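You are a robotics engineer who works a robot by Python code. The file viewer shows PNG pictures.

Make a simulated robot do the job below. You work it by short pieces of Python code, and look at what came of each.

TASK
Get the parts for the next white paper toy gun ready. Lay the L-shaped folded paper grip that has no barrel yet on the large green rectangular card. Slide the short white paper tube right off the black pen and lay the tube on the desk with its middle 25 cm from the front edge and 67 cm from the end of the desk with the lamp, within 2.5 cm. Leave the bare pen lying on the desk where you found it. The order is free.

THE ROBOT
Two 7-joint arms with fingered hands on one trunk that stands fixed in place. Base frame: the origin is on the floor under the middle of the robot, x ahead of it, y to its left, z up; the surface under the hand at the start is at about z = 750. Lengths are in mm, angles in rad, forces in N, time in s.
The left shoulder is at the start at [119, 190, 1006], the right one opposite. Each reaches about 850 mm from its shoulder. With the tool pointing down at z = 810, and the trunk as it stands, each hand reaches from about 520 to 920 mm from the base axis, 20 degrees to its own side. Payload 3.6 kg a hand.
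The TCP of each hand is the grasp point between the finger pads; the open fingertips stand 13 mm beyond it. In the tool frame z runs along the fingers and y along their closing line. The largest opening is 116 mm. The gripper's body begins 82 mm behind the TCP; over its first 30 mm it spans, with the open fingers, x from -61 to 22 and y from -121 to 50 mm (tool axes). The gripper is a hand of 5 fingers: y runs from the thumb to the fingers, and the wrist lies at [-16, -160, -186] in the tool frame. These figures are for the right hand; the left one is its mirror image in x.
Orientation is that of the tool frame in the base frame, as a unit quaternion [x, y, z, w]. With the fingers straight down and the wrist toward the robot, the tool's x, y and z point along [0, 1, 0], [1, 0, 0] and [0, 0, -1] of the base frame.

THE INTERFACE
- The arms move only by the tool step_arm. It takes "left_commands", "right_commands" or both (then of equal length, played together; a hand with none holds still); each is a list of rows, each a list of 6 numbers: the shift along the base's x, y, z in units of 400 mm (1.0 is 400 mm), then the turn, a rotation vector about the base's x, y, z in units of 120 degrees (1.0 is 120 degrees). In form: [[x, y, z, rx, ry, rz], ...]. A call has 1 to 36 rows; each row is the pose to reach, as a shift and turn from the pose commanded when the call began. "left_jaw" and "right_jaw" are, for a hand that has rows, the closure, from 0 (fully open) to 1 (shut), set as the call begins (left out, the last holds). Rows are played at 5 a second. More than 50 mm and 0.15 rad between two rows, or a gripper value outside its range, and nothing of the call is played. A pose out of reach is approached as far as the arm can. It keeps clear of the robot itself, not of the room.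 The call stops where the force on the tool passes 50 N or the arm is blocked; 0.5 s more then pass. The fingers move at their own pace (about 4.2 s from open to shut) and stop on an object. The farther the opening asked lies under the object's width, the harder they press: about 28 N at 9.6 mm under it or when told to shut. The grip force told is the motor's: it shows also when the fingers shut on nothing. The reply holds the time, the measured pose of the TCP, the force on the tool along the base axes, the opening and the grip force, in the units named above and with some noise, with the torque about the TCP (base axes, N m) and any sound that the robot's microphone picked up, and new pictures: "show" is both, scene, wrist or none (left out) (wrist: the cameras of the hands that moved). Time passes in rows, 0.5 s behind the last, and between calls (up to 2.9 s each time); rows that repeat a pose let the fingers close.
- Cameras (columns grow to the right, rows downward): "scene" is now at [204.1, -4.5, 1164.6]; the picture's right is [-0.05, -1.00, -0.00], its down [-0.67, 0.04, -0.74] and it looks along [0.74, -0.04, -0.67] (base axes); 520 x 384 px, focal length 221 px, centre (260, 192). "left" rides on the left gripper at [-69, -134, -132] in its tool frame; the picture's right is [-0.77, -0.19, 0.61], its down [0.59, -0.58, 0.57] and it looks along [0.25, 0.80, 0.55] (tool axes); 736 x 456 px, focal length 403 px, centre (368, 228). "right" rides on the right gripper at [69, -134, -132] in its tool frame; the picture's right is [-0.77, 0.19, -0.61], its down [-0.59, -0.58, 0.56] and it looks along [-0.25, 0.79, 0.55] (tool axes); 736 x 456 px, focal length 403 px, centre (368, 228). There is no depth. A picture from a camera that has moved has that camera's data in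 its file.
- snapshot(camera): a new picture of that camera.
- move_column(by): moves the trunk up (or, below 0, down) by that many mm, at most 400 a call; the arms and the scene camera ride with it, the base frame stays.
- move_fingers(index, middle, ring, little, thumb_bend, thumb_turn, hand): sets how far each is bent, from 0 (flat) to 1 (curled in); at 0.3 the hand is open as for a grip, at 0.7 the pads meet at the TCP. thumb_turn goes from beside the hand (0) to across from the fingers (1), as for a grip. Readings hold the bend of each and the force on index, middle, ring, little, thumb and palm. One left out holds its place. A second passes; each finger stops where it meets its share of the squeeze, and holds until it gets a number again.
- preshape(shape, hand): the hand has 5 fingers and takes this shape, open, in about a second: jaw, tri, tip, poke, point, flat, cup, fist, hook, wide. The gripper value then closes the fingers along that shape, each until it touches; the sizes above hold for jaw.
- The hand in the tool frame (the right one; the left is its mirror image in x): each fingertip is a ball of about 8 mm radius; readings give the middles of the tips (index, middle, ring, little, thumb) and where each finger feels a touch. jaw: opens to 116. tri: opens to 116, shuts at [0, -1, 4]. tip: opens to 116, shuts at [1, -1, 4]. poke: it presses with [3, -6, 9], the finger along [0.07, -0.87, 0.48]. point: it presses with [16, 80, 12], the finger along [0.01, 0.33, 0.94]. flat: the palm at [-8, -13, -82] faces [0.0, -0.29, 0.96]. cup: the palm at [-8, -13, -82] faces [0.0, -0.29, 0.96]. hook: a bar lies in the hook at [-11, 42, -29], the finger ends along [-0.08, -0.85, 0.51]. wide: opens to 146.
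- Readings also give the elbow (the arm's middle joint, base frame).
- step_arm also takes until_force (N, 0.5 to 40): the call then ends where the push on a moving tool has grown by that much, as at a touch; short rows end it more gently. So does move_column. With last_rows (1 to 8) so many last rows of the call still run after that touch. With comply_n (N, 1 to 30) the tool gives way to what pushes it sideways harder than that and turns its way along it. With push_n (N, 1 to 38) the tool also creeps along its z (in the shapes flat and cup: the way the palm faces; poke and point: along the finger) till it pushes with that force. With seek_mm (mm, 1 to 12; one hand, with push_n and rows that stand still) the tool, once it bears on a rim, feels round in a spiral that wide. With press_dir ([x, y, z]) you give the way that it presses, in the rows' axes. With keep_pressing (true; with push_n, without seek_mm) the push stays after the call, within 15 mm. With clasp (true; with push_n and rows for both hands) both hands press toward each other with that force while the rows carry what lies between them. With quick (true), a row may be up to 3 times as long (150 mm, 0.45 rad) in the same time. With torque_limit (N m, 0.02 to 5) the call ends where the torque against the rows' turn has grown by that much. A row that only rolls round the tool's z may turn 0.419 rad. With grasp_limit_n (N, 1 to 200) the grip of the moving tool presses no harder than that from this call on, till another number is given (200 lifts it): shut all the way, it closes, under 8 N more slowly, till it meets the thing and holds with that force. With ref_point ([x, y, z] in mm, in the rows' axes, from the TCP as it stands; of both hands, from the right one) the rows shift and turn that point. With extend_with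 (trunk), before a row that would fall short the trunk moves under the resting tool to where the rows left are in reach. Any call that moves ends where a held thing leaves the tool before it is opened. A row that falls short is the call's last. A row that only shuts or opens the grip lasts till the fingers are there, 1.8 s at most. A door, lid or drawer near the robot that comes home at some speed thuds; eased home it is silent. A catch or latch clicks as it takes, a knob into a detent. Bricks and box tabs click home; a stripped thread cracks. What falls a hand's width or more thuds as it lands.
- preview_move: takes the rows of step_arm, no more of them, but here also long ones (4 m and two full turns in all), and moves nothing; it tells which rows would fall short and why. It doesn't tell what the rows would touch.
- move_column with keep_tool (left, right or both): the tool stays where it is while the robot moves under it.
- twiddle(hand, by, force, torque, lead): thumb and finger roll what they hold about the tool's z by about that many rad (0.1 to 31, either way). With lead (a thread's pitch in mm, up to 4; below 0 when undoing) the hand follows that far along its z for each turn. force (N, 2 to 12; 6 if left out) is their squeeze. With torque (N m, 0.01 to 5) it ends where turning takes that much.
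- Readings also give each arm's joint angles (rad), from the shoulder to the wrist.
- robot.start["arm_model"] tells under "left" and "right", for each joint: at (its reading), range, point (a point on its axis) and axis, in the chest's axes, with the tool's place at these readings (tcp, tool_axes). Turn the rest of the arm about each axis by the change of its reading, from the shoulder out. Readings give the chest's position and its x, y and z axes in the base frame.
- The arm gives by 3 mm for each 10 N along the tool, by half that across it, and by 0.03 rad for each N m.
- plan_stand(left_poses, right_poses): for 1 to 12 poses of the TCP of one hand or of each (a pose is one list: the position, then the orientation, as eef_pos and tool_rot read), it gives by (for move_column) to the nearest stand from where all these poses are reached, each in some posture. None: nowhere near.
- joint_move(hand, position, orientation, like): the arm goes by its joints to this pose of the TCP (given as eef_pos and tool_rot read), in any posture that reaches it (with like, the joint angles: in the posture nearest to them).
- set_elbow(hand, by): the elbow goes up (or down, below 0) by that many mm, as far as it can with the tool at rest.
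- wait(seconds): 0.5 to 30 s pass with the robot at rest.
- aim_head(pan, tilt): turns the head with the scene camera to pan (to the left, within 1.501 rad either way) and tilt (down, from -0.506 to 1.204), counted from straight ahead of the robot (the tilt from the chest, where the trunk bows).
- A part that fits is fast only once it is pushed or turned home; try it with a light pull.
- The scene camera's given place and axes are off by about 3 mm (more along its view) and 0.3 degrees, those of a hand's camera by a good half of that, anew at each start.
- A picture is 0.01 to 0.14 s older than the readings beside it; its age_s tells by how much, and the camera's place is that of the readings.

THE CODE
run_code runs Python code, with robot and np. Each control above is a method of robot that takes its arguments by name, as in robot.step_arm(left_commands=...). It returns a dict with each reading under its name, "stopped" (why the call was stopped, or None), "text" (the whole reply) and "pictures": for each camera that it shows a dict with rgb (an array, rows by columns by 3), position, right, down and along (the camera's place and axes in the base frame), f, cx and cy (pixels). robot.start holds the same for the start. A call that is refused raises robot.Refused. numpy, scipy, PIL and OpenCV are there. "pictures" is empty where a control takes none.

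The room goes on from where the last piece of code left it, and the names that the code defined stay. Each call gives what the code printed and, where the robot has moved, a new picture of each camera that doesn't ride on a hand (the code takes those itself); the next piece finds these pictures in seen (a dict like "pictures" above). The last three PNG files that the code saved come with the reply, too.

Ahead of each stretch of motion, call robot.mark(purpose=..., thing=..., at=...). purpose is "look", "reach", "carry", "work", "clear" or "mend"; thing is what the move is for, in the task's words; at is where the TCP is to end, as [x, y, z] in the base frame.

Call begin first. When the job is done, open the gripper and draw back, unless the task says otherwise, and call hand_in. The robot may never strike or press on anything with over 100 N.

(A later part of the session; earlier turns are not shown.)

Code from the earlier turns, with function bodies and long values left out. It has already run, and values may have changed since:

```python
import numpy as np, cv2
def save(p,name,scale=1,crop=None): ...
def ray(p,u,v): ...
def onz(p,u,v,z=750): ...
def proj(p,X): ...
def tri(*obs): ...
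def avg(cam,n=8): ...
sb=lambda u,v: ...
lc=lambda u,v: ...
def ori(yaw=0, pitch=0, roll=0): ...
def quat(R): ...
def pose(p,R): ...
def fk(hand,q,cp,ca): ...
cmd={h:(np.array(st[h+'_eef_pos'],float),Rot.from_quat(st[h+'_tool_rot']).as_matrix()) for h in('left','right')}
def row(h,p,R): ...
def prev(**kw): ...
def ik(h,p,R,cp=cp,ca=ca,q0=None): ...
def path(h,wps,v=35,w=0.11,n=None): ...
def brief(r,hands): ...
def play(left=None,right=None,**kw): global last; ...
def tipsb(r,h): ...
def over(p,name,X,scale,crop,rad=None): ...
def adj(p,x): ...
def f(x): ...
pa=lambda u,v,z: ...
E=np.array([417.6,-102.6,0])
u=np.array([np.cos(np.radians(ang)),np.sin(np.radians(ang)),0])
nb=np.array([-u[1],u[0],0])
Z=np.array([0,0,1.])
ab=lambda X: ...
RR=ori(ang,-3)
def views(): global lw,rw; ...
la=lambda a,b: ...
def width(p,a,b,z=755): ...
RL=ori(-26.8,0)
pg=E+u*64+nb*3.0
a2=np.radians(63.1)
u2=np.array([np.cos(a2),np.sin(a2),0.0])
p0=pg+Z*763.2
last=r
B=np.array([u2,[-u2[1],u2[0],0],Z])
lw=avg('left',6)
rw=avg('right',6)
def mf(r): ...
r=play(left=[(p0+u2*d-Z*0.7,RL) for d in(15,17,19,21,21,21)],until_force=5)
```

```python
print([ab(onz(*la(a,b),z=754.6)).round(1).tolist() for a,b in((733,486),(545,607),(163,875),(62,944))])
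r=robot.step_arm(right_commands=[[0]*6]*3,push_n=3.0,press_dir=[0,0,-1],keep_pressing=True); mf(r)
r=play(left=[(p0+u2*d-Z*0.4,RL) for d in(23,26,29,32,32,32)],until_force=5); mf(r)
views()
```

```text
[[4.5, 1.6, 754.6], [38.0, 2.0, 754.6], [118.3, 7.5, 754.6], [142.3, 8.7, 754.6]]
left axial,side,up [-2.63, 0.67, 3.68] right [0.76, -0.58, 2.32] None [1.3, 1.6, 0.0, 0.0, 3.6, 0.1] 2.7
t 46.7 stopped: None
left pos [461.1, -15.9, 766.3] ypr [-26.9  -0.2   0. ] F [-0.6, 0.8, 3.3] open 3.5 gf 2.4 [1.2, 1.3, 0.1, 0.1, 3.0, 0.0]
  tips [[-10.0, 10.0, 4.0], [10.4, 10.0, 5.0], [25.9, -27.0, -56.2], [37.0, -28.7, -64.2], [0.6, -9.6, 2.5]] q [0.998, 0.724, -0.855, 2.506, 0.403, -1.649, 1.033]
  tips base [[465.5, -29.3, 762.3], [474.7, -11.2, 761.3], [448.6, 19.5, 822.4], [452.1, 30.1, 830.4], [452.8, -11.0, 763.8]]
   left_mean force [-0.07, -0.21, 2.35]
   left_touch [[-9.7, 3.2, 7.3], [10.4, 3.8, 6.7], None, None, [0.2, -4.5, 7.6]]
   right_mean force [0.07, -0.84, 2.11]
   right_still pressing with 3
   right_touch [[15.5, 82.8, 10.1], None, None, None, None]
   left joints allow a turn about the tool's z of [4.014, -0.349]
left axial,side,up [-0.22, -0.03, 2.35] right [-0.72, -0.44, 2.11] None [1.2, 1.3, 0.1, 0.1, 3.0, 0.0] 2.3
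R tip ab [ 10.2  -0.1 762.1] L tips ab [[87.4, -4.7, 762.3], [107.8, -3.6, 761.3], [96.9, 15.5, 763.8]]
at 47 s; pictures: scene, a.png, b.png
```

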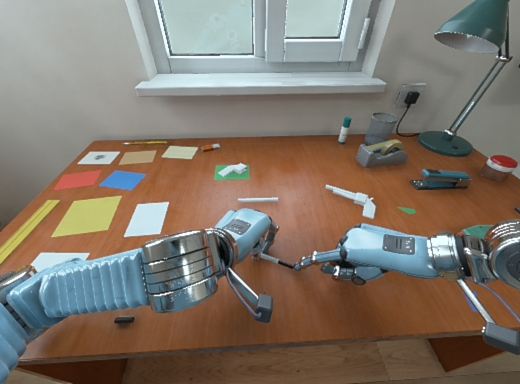

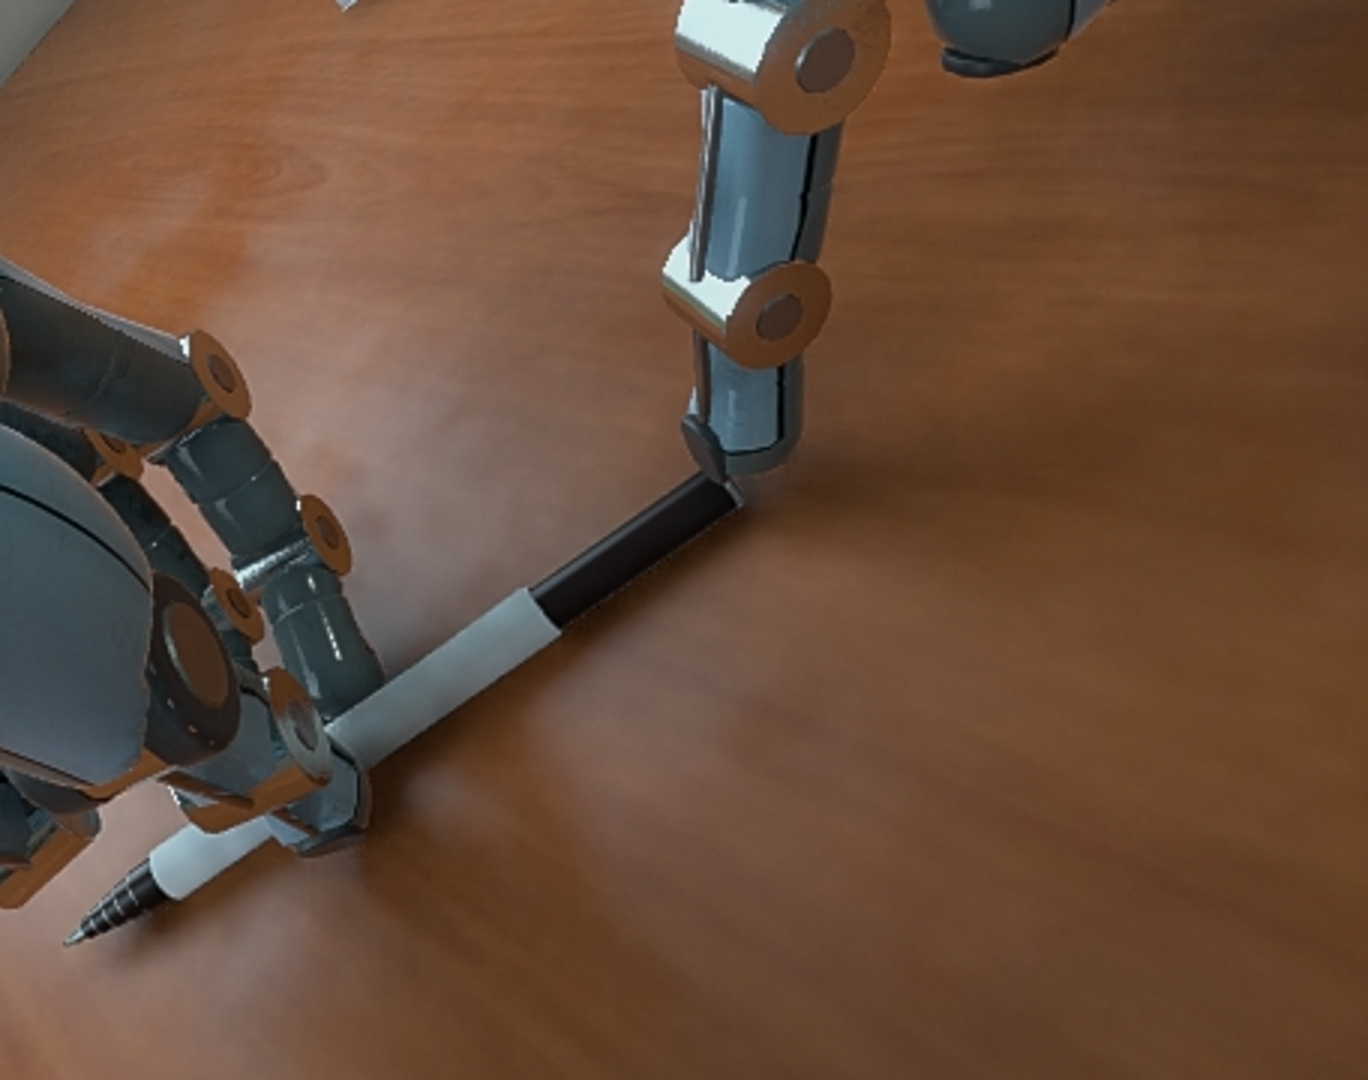

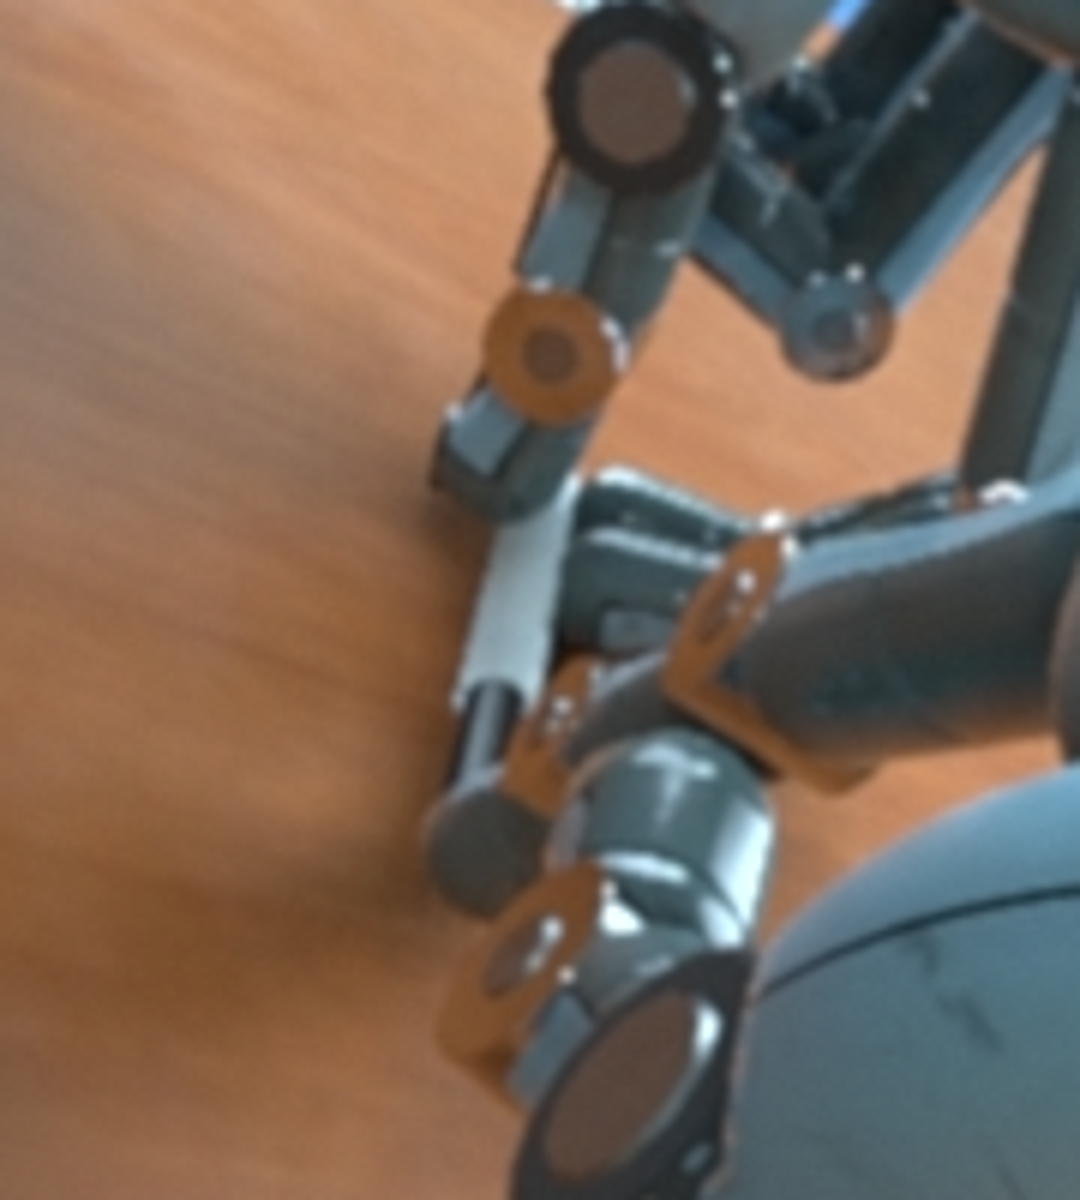

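```python
print([ab(onz(*la(a,b),z=754.6)).round(1).tolist() for a,b in((731,487),(543,609),(163,876),(62,945))])
cmd['right']=(np.array(last['right_eef_pos'],float),RR)
pr=cmd['right'][0]; pl=cmd['left'][0]
robot.mark(purpose='mend',thing='black pen',at=[float(x) for x in pl-u2*16.5])
wr=[(pr+Z*z-u2*d,RR) for z,d in((4,0.5),(7,1.5),(7,2),(7,2),(7,2),(7,2),(7,2))]
wl=[(pl-u2*d+Z*z,RL) for d,z in((0,0.2),(0.5,0.5),(3,0.6),(7,0.6),(11,0.6),(14.5,0.6),(16.5,0.6))]
r=play(left=wl,right=wr); views()
X=[tipsb(last,'right')[0]-Z*k for k in range(0,16,4)]
over(rw,'c.png',X,10,(325,140,415,245),[6,0,0,0])
```

```text
[[15.9, 1.4, 754.6], [49.8, 2.0, 754.6], [130.7, 7.5, 754.6], [155.0, 8.8, 754.6]]
t 48.3 stopped: None
left pos [454.5, -30.7, 765.3] ypr [-26.9  -0.2   0.1] F [0.7, 0.0, 2.6] open 3.5 gf 1.9 [1.2, 1.3, 0.0, 0.1, 2.5, 0.0]
  tips [[-10.0, 10.0, 4.0], [10.4, 10.0, 5.0], [25.9, -27.0, -56.2], [37.0, -28.7, -64.2], [0.6, -9.6, 2.5]] q [1.021, 0.667, -0.888, 2.501, 0.372, -1.7, 1.052]
  tips base [[458.9, -44.1, 761.3], [468.1, -26.0, 760.4], [441.9, 4.6, 821.5], [445.4, 15.3, 829.5], [446.2, -25.8, 762.8]]
right pos [396.8, -170.7, 768.1] ypr [59.8 -2.9 -0.1] F [0.1, 0.6, 0.5] open 0.0 gf 0.3 [0.0, 0.1, 0.1, 0.0, 0.0, 0.0]
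  tips [[16.1, 76.9, 3.5], [-10.3, -26.8, -53.9], [-24.9, -30.7, -59.6], [-37.4, -32.4, -66.0], [17.8, 29.3, -37.9]] q [0.024, 1.035, 0.295, 2.426, 1.553, -1.129, -0.41]
  tips base [[421.6, -96.1, 768.4], [390.9, -201.3, 820.6], [401.4, -212.3, 826.1], [411.2, -220.3, 832.4], [395.1, -138.1, 807.4]]
   left_touch [[-10.3, 4.0, 8.4], [9.6, 3.7, 8.1], None, None, [-0.4, -3.7, 7.9]]
   left joints allow a turn about the tool's z of [4.014, -0.175]
   right joints allow a turn about the tool's z of [0.0, -4.014]
R tip ab [  7.6  -0.1 768.4] L tips ab [[71.3, -6.4, 761.3], [91.7, -5.3, 760.4], [80.8, 13.7, 762.8]]
at 48 s; pictures: scene, a.png, b.png, c.png
```

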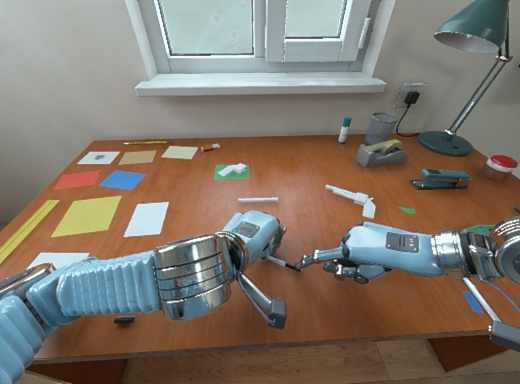

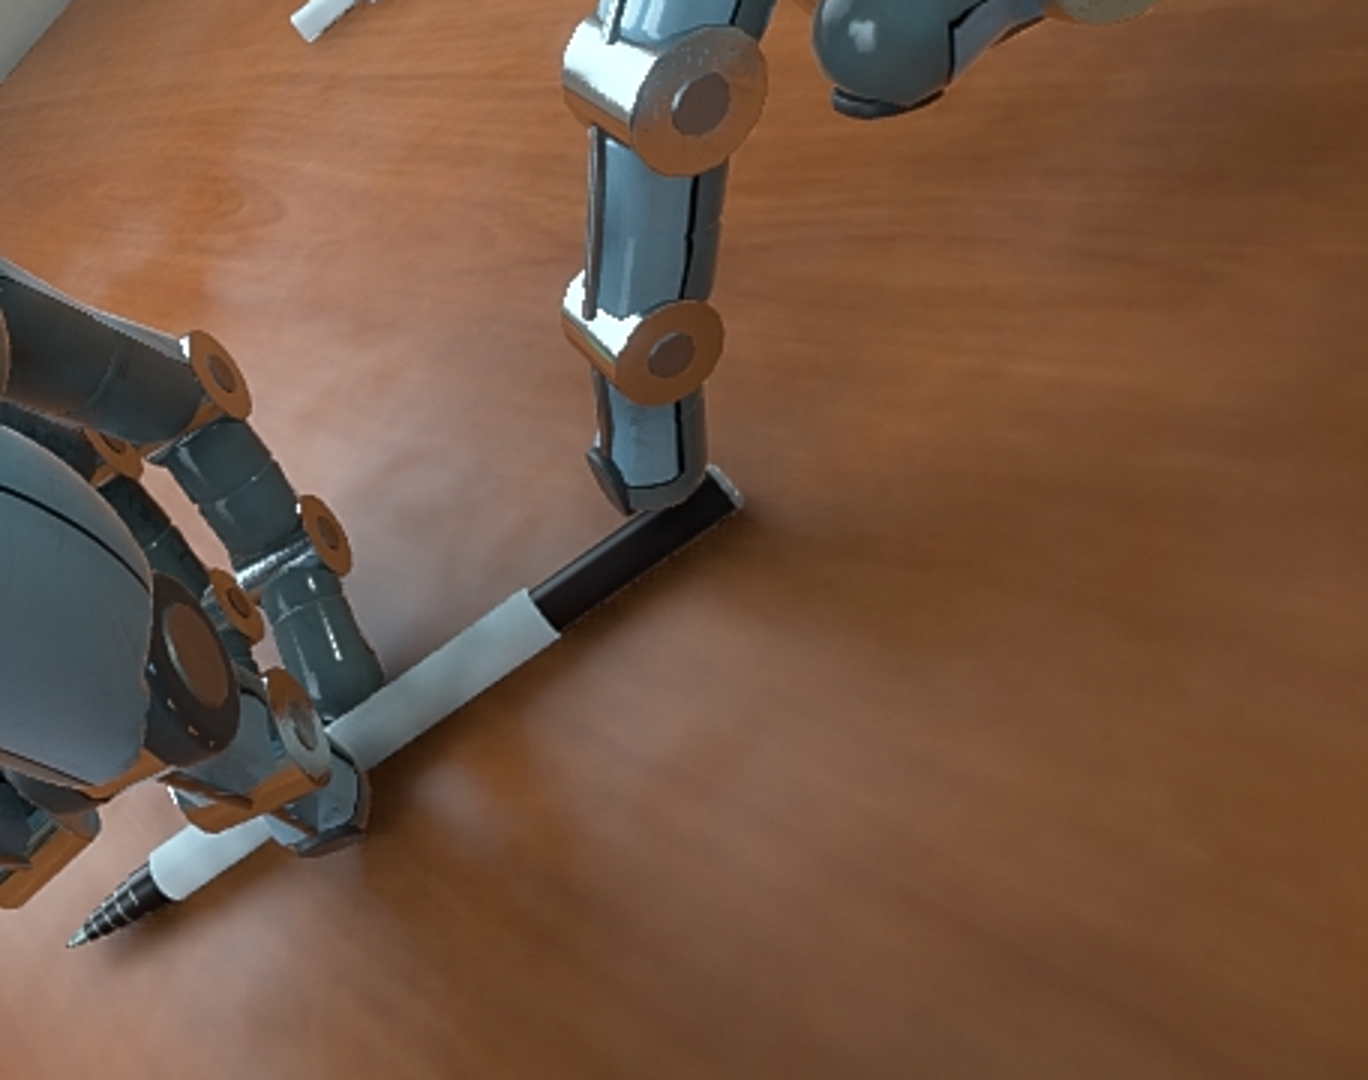

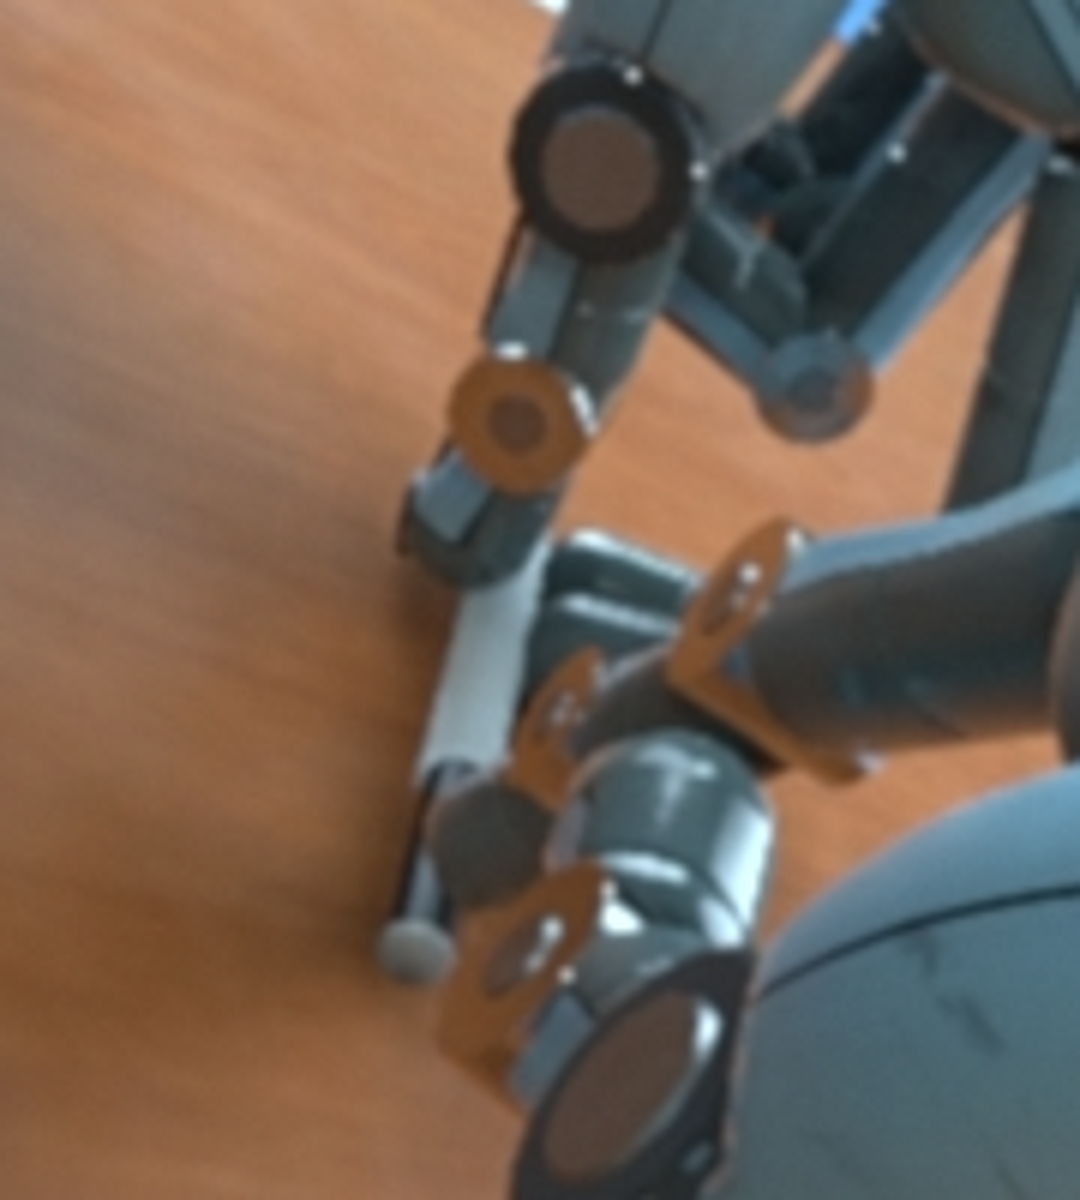

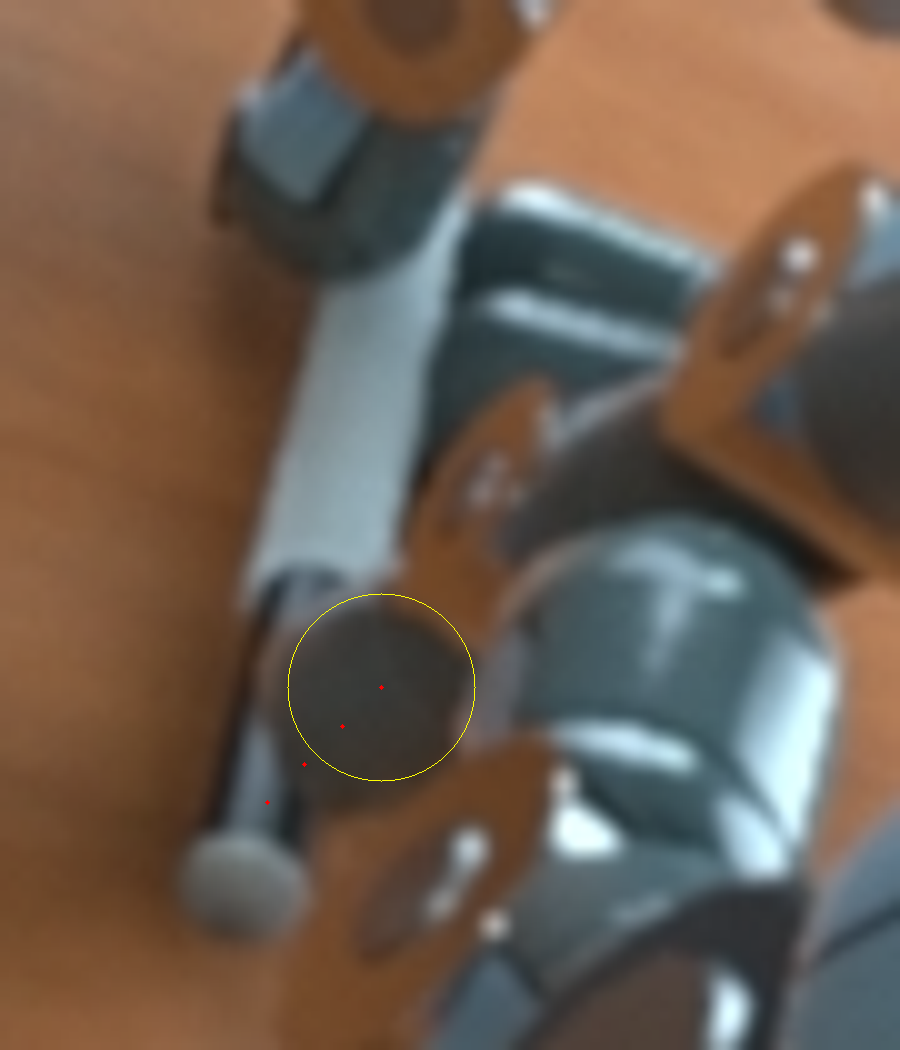

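```python
p=cmd['right'][0]-Z*3+nb*0.3
r=play(right=[(p,RR)]*8,push_n=8,press_dir=[0,0,-1],keep_pressing=True)
pl=cmd['left'][0]
pf=E+u*28+nb*1.0
robot.mark(purpose='mend',thing='short white paper tube',at=[float(pf[0]),float(pf[1]),763])
r=play(left=[(pl+Z*z-u2*d,RL) for z,d in((0.5,0),(1,0),(2,0),(6,3),(12,11),(17,22),(19,30))],left_jaw=0.8)
views()
for pit in(0,3): print(prev(left=[(pf+Z*775,ori(-26.8,pit)),(pf+Z*762,ori(-26.8,pit)),(pf+Z*762+u2*60,ori(-26.8,pit)),(pf+Z*762+u2*120,ori(-26.8,pit))]))
```

```text
t 50.2 stopped: None
right pos [397.5, -168.2, 761.5] ypr [59.6 -4.   0. ] F [-0.7, -2.3, 8.3] open 0.0 gf 0.0 [7.8, 0.0, 0.0, 0.0, 0.1, 0.0]
  tips [[16.0, 77.7, 4.2], [-10.3, -26.8, -53.9], [-24.9, -30.7, -59.6], [-37.4, -32.4, -66.0], [17.8, 29.3, -37.9]] q [0.003, 1.009, 0.284, 2.416, 1.548, -1.11, -0.45]
  tips base [[423.1, -93.0, 762.8], [391.0, -199.8, 813.4], [401.4, -210.8, 818.8], [411.1, -219.0, 825.0], [395.6, -136.3, 801.4]]
   left_mean force [0.66, 0.51, 2.58]
   left_touch [[-10.7, 4.6, 7.9], [10.5, 4.6, 8.5], None, None, [0.0, -3.7, 7.9]]
   right_mean force [-0.78, -1.69, 5.94]
   right_still pressing with 8
   right_touch [[15.0, 78.4, 9.1], None, None, None, None]
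   right joints allow a turn about the tool's z of [0.175, -3.491]
t 53.7 stopped: None
left pos [439.4, -57.2, 783.3] ypr [-26.9  -0.2   0. ] F [-0.2, 0.3, -0.4] open 23.5 gf 0.0 [0.0, 0.1, 0.0, 0.0, 0.0, 0.1]
  tips [[-10.7, 20.3, 4.2], [10.5, 20.7, 5.3], [26.2, -27.0, -51.5], [36.7, -29.1, -60.3], [0.1, -19.1, 5.5]] q [1.11, 0.552, -0.923, 2.499, 0.374, -1.833, 1.107]
  tips base [[452.7, -75.9, 779.1], [462.6, -57.2, 778.1], [427.0, -21.6, 834.7], [429.9, -11.3, 843.5], [422.4, -48.5, 777.7]]
   right_still pressing with 8
   right_touch [[15.9, 77.1, 8.9], None, None, None, None]
   left joints allow a turn about the tool's z of [4.014, -0.175]
R tip ab [ 11.4   0.2 763.6] L tips ab [[40.7, -17.0, 779.1], [61.8, -16.2, 778.1], [49.3, 23.0, 777.7]]
every row is in reach
left fingertips at the last pose, as now bent (base frame): [[498.0, 11.0, 759.0], [507.0, 29.0, 758.0], [472.0, 65.0, 815.0], [475.0, 76.0, 823.0], [466.0, 38.0, 758.0]]
every row is in reach
left fingertips at the last pose, as now bent (base frame): [[497.0, 12.0, 758.0], [506.0, 29.0, 757.0], [474.0, 64.0, 816.0], [478.0, 74.0, 824.0], [466.0, 39.0, 759.0]]
at 54 s; pictures: scene, a.png, b.png
```

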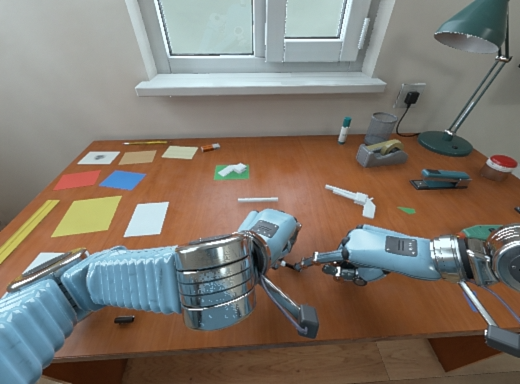

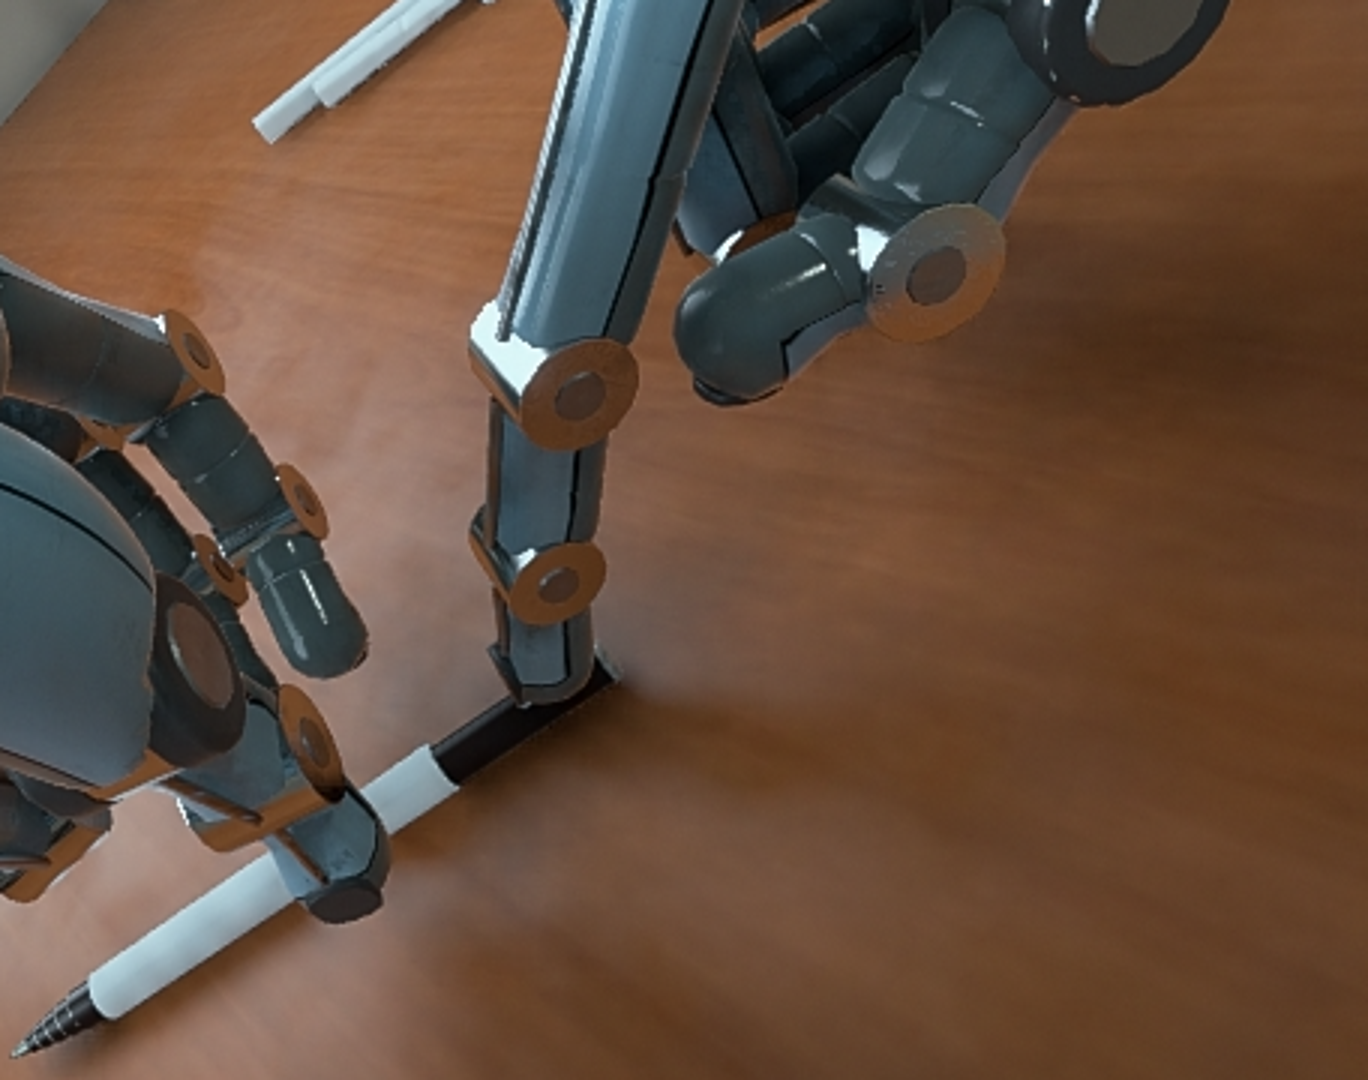

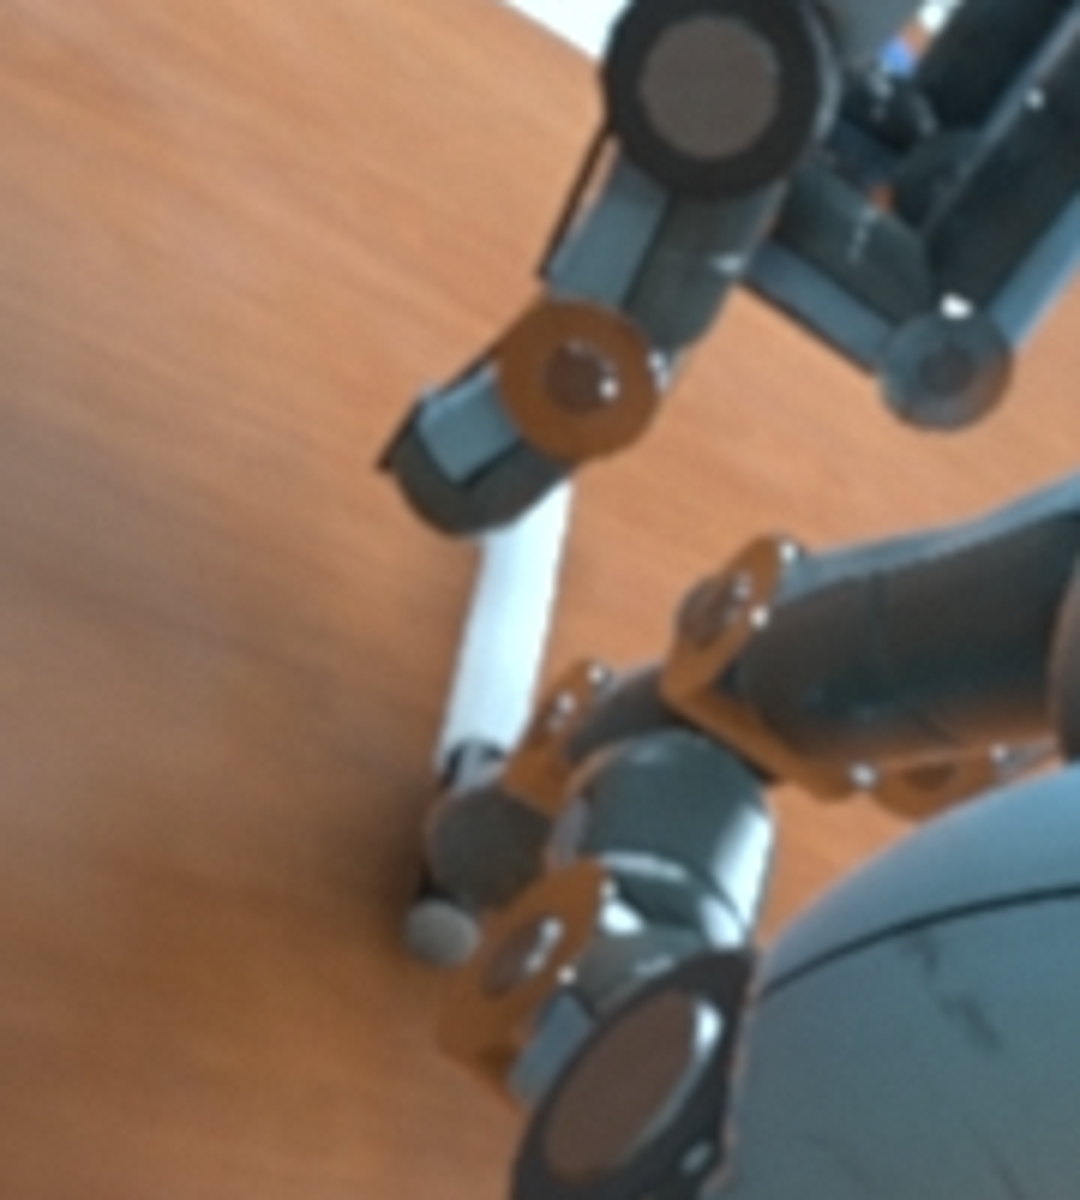

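```python
Pn=[ab(onz(*la(a,b),z=754.6)) for a,b in((609,665),(441,768),(98,998),(9,1057))]; print(np.round(Pn,1).tolist())
r=robot.preshape(shape='tip',hand='left'); brief(r,['left'])
rim=Pn[1]; RL=ori(-26.8,1.5)
pf=E+u*(rim[0]-5.5)+nb*(rim[1]-0.3)
pl,Rc=cmd['left']
w=path('left',[(pf+Z*768,RL)],n=16)
r=play(left=w,left_jaw=0.86,until_force=4); views()
```

```text
[[2.8, 1.7, 754.6], [36.8, 2.1, 754.6], [117.8, 6.9, 754.6], [141.4, 8.2, 754.6]]
t 54.7 stopped: None
left pos [439.5, -56.8, 783.2] ypr [-26.9  -0.2   0. ] F [-0.2, -0.3, -0.3] open 106.5 gf 0.1 [0.0, 0.0, 0.0, 0.1, 0.0, 0.0]
  tips [[0.3, 66.1, 5.4], [8.9, -19.1, -39.3], [26.2, -27.0, -51.5], [36.7, -29.1, -60.3], [-0.3, -67.5, 4.3]] q [1.11, 0.552, -0.922, 2.501, 0.375, -1.833, 1.105]
  tips base [[498.6, -86.5, 778.0], [426.4, -40.2, 822.5], [427.1, -21.2, 834.6], [430.0, -10.9, 843.4], [379.2, -26.5, 778.7]]
   right_still pressing with 8
   right_touch [[16.1, 77.1, 9.1], None, None, None, None]
t 58.2 stopped: None
left pos [431.6, -73.1, 769.4] ypr [-26.8   1.4  -0.1] F [0.2, 0.4, 0.3] open 14.9 gf 0.0 [0.1, 0.0, 0.0, 0.1, 0.0, 0.0]
  tips [[0.6, 16.4, 4.6], [9.3, -21.3, -42.3], [25.2, -26.9, -51.9], [36.7, -29.1, -60.3], [0.1, -18.7, 4.2]] q [1.112, 0.49, -0.972, 2.461, 0.342, -1.854, 1.121]
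  tips base [[446.4, -79.9, 764.4], [417.7, -55.6, 812.2], [420.1, -39.0, 821.9], [423.5, -27.8, 830.3], [414.9, -64.5, 765.7]]
   right_still pressing with 8
   right_touch [[14.8, 76.5, 9.4], None, None, None, None]
   left joints allow a turn about the tool's z of [3.84, -0.175]
R tip ab [ 10.3  -0.6 762.2] L tips ab [[34.1, -13.5, 764.4], [40.7, 23.4, 812.2], [31.6, 21.5, 765.7]]
at 58 s; pictures: scene, a.png, b.png
```

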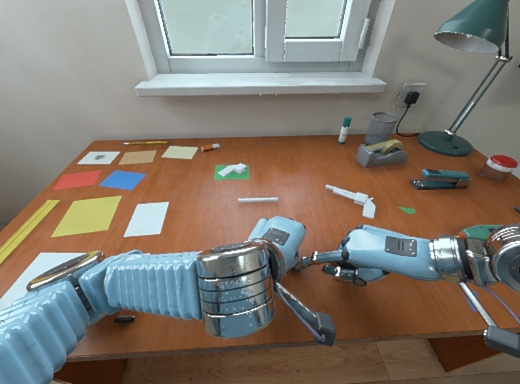

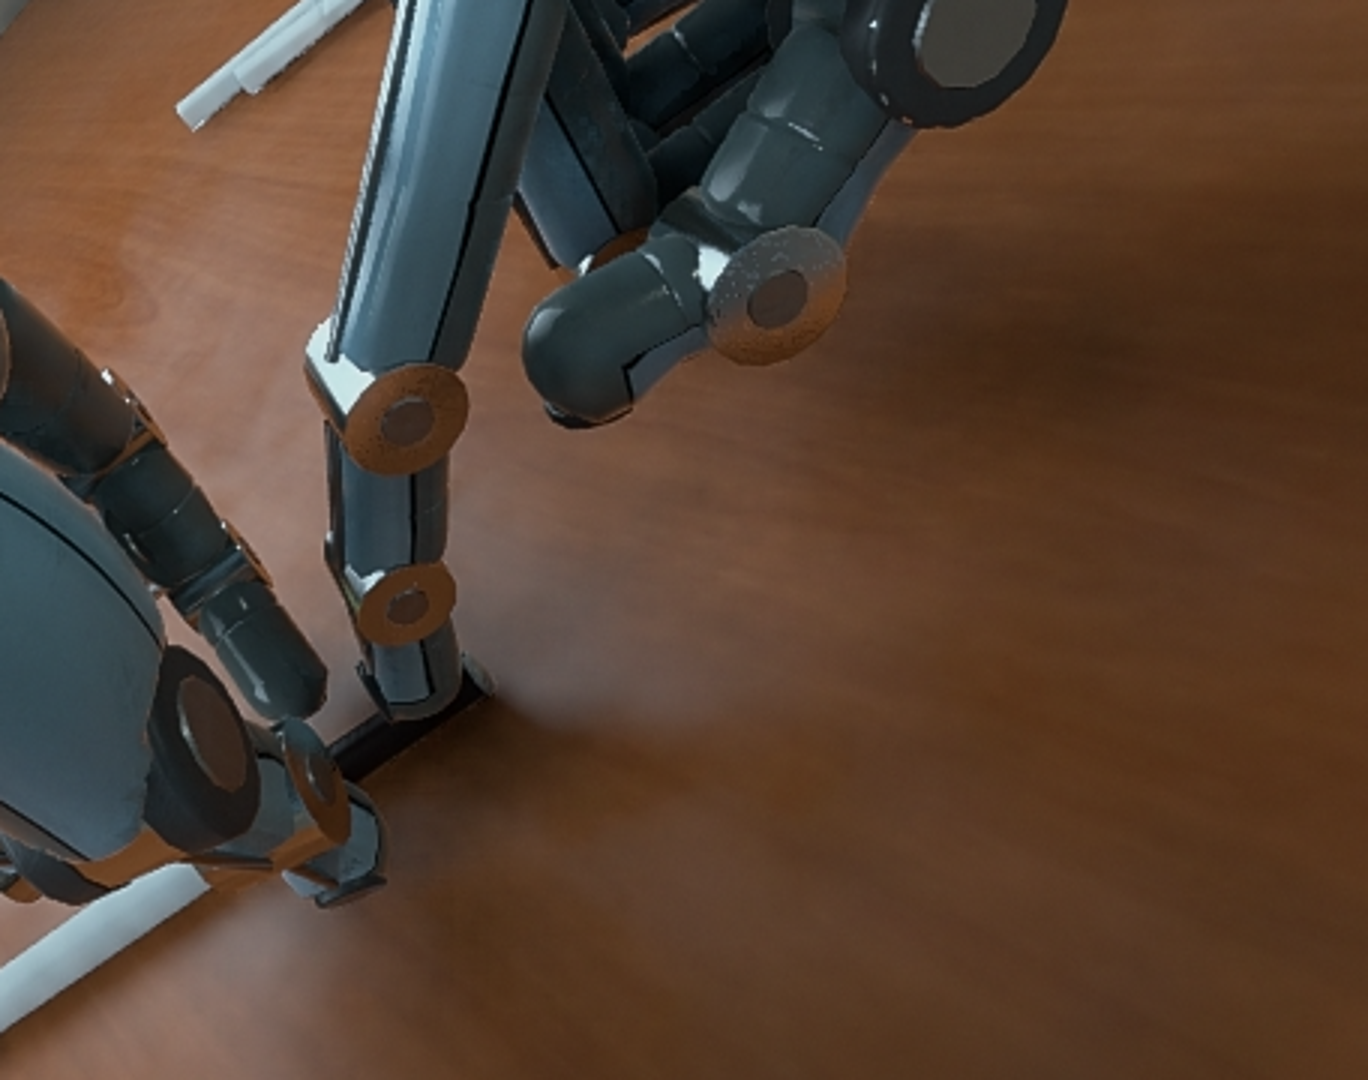

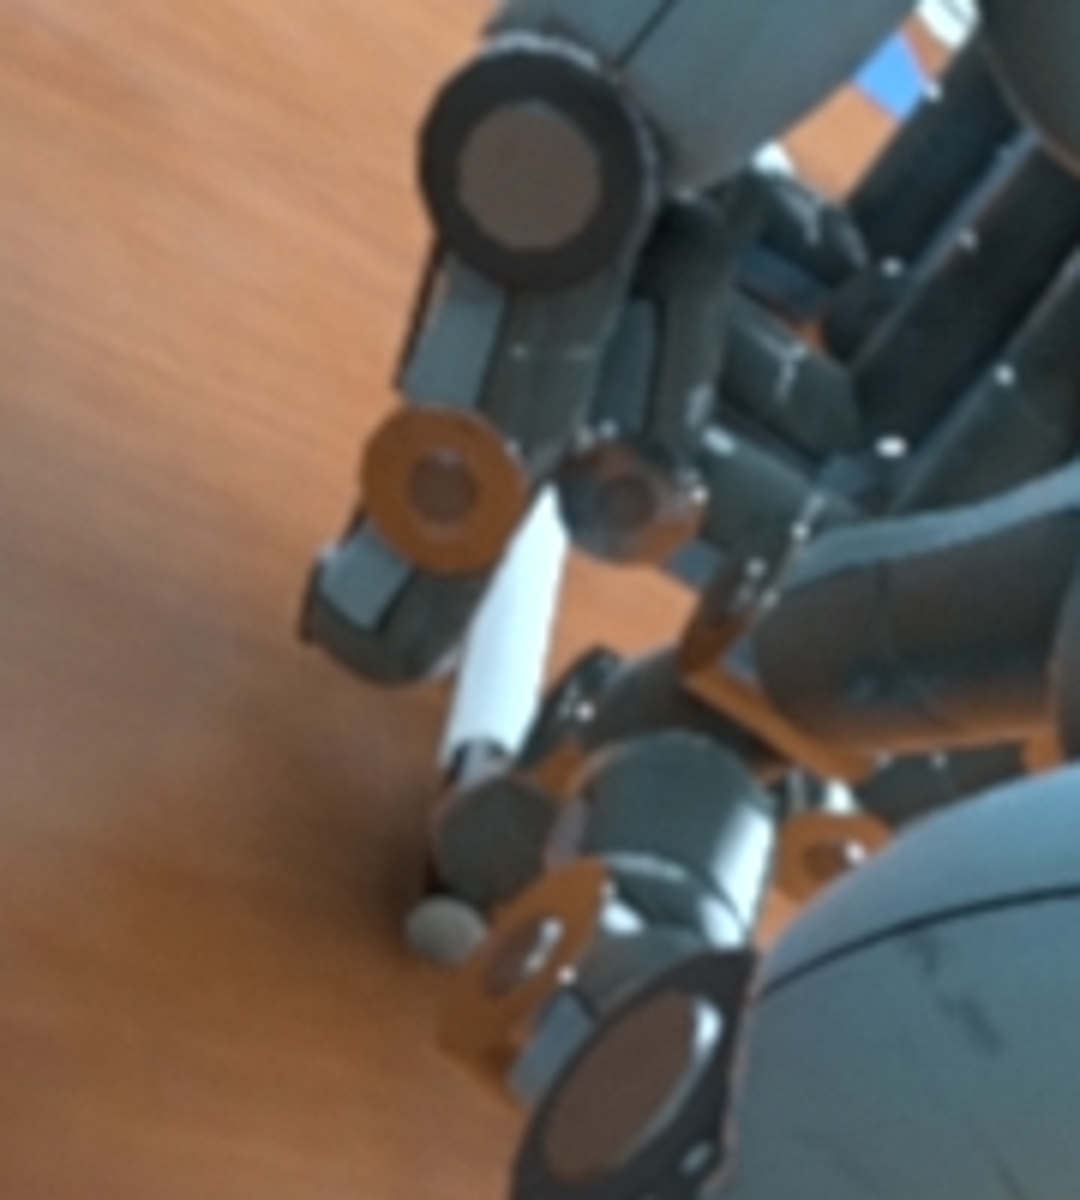

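```python
pf=E+u*29.3+nb*1.0
r=play(left=[(pf+Z*z,RL) for z in(766,764,763,762.3)],until_force=2)
zf=762.6
if r['stopped']: cmd['left']=(pf+Z*(r['left_eef_pos'][2]-0.5),RL)
r=play(left=[(pf+Z*zf,RL)]*9,left_jaw=1.0,grasp_limit_n=2); mf(r); views()
```

```text
t 59.1 stopped: None
left pos [429.3, -76.7, 764.0] ypr [-26.8   1.4  -0.1] F [-0.8, 0.5, 0.7] open 14.8 gf 0.0 [1.2, 0.1, 0.0, 0.1, 0.1, 0.0]
  tips [[0.6, 16.4, 4.6], [9.3, -21.3, -42.3], [25.2, -26.9, -51.9], [36.7, -29.1, -60.3], [0.1, -18.7, 4.2]] q [1.105, 0.482, -0.991, 2.449, 0.319, -1.843, 1.122]
  tips base [[444.1, -83.5, 759.0], [415.4, -59.2, 806.8], [417.8, -42.6, 816.5], [421.2, -31.4, 824.9], [412.6, -68.1, 760.3]]
   left_touch [[-4.7, 15.1, 14.0], None, None, None, None]
   right_still pressing with 8
   right_touch [[15.9, 77.1, 10.2], None, None, None, None]
   left joints allow a turn about the tool's z of [3.665, -0.175]
t 62.7 stopped: None
left pos [429.2, -76.9, 763.8] ypr [-26.8   1.4  -0.1] F [0.2, 0.3, -0.4] open 5.1 gf 2.3 [1.1, 0.1, 0.0, 0.1, 0.4, 0.0]
  tips [[-1.1, 10.8, 4.8], [10.2, -20.1, -43.2], [24.7, -26.9, -55.4], [37.1, -29.5, -63.9], [-1.4, -9.7, 3.6]] q [1.105, 0.482, -0.991, 2.449, 0.319, -1.843, 1.122]
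  tips base [[438.2, -82.7, 758.7], [416.8, -59.2, 807.5], [417.6, -43.3, 819.8], [421.0, -31.1, 828.3], [419.8, -73.7, 760.4]]
   left_mean force [0.43, -0.14, 0.56]
   left_touch [[-1.4, 6.1, 9.0], None, None, None, [-1.4, -2.9, 4.3]]
   right_mean force [0.29, -0.17, 7.9]
   right_still pressing with 8
   right_touch [[15.0, 76.3, 9.7], None, None, None, None]
   left joints allow a turn about the tool's z of [3.665, -0.175]
left axial,side,up [0.07, -0.45, 0.56] right [-0.02, -0.34, 7.9] None [1.1, 0.1, 0.0, 0.1, 0.4, 0.0] 8.2
R tip ab [  9.4   0.5 764.2] L tips ab [[27.6, -7.9, 758.7], [37.2, 22.5, 807.5], [26.1, 12.5, 760.4]]
at 63 s; pictures: scene, a.png, b.png
```

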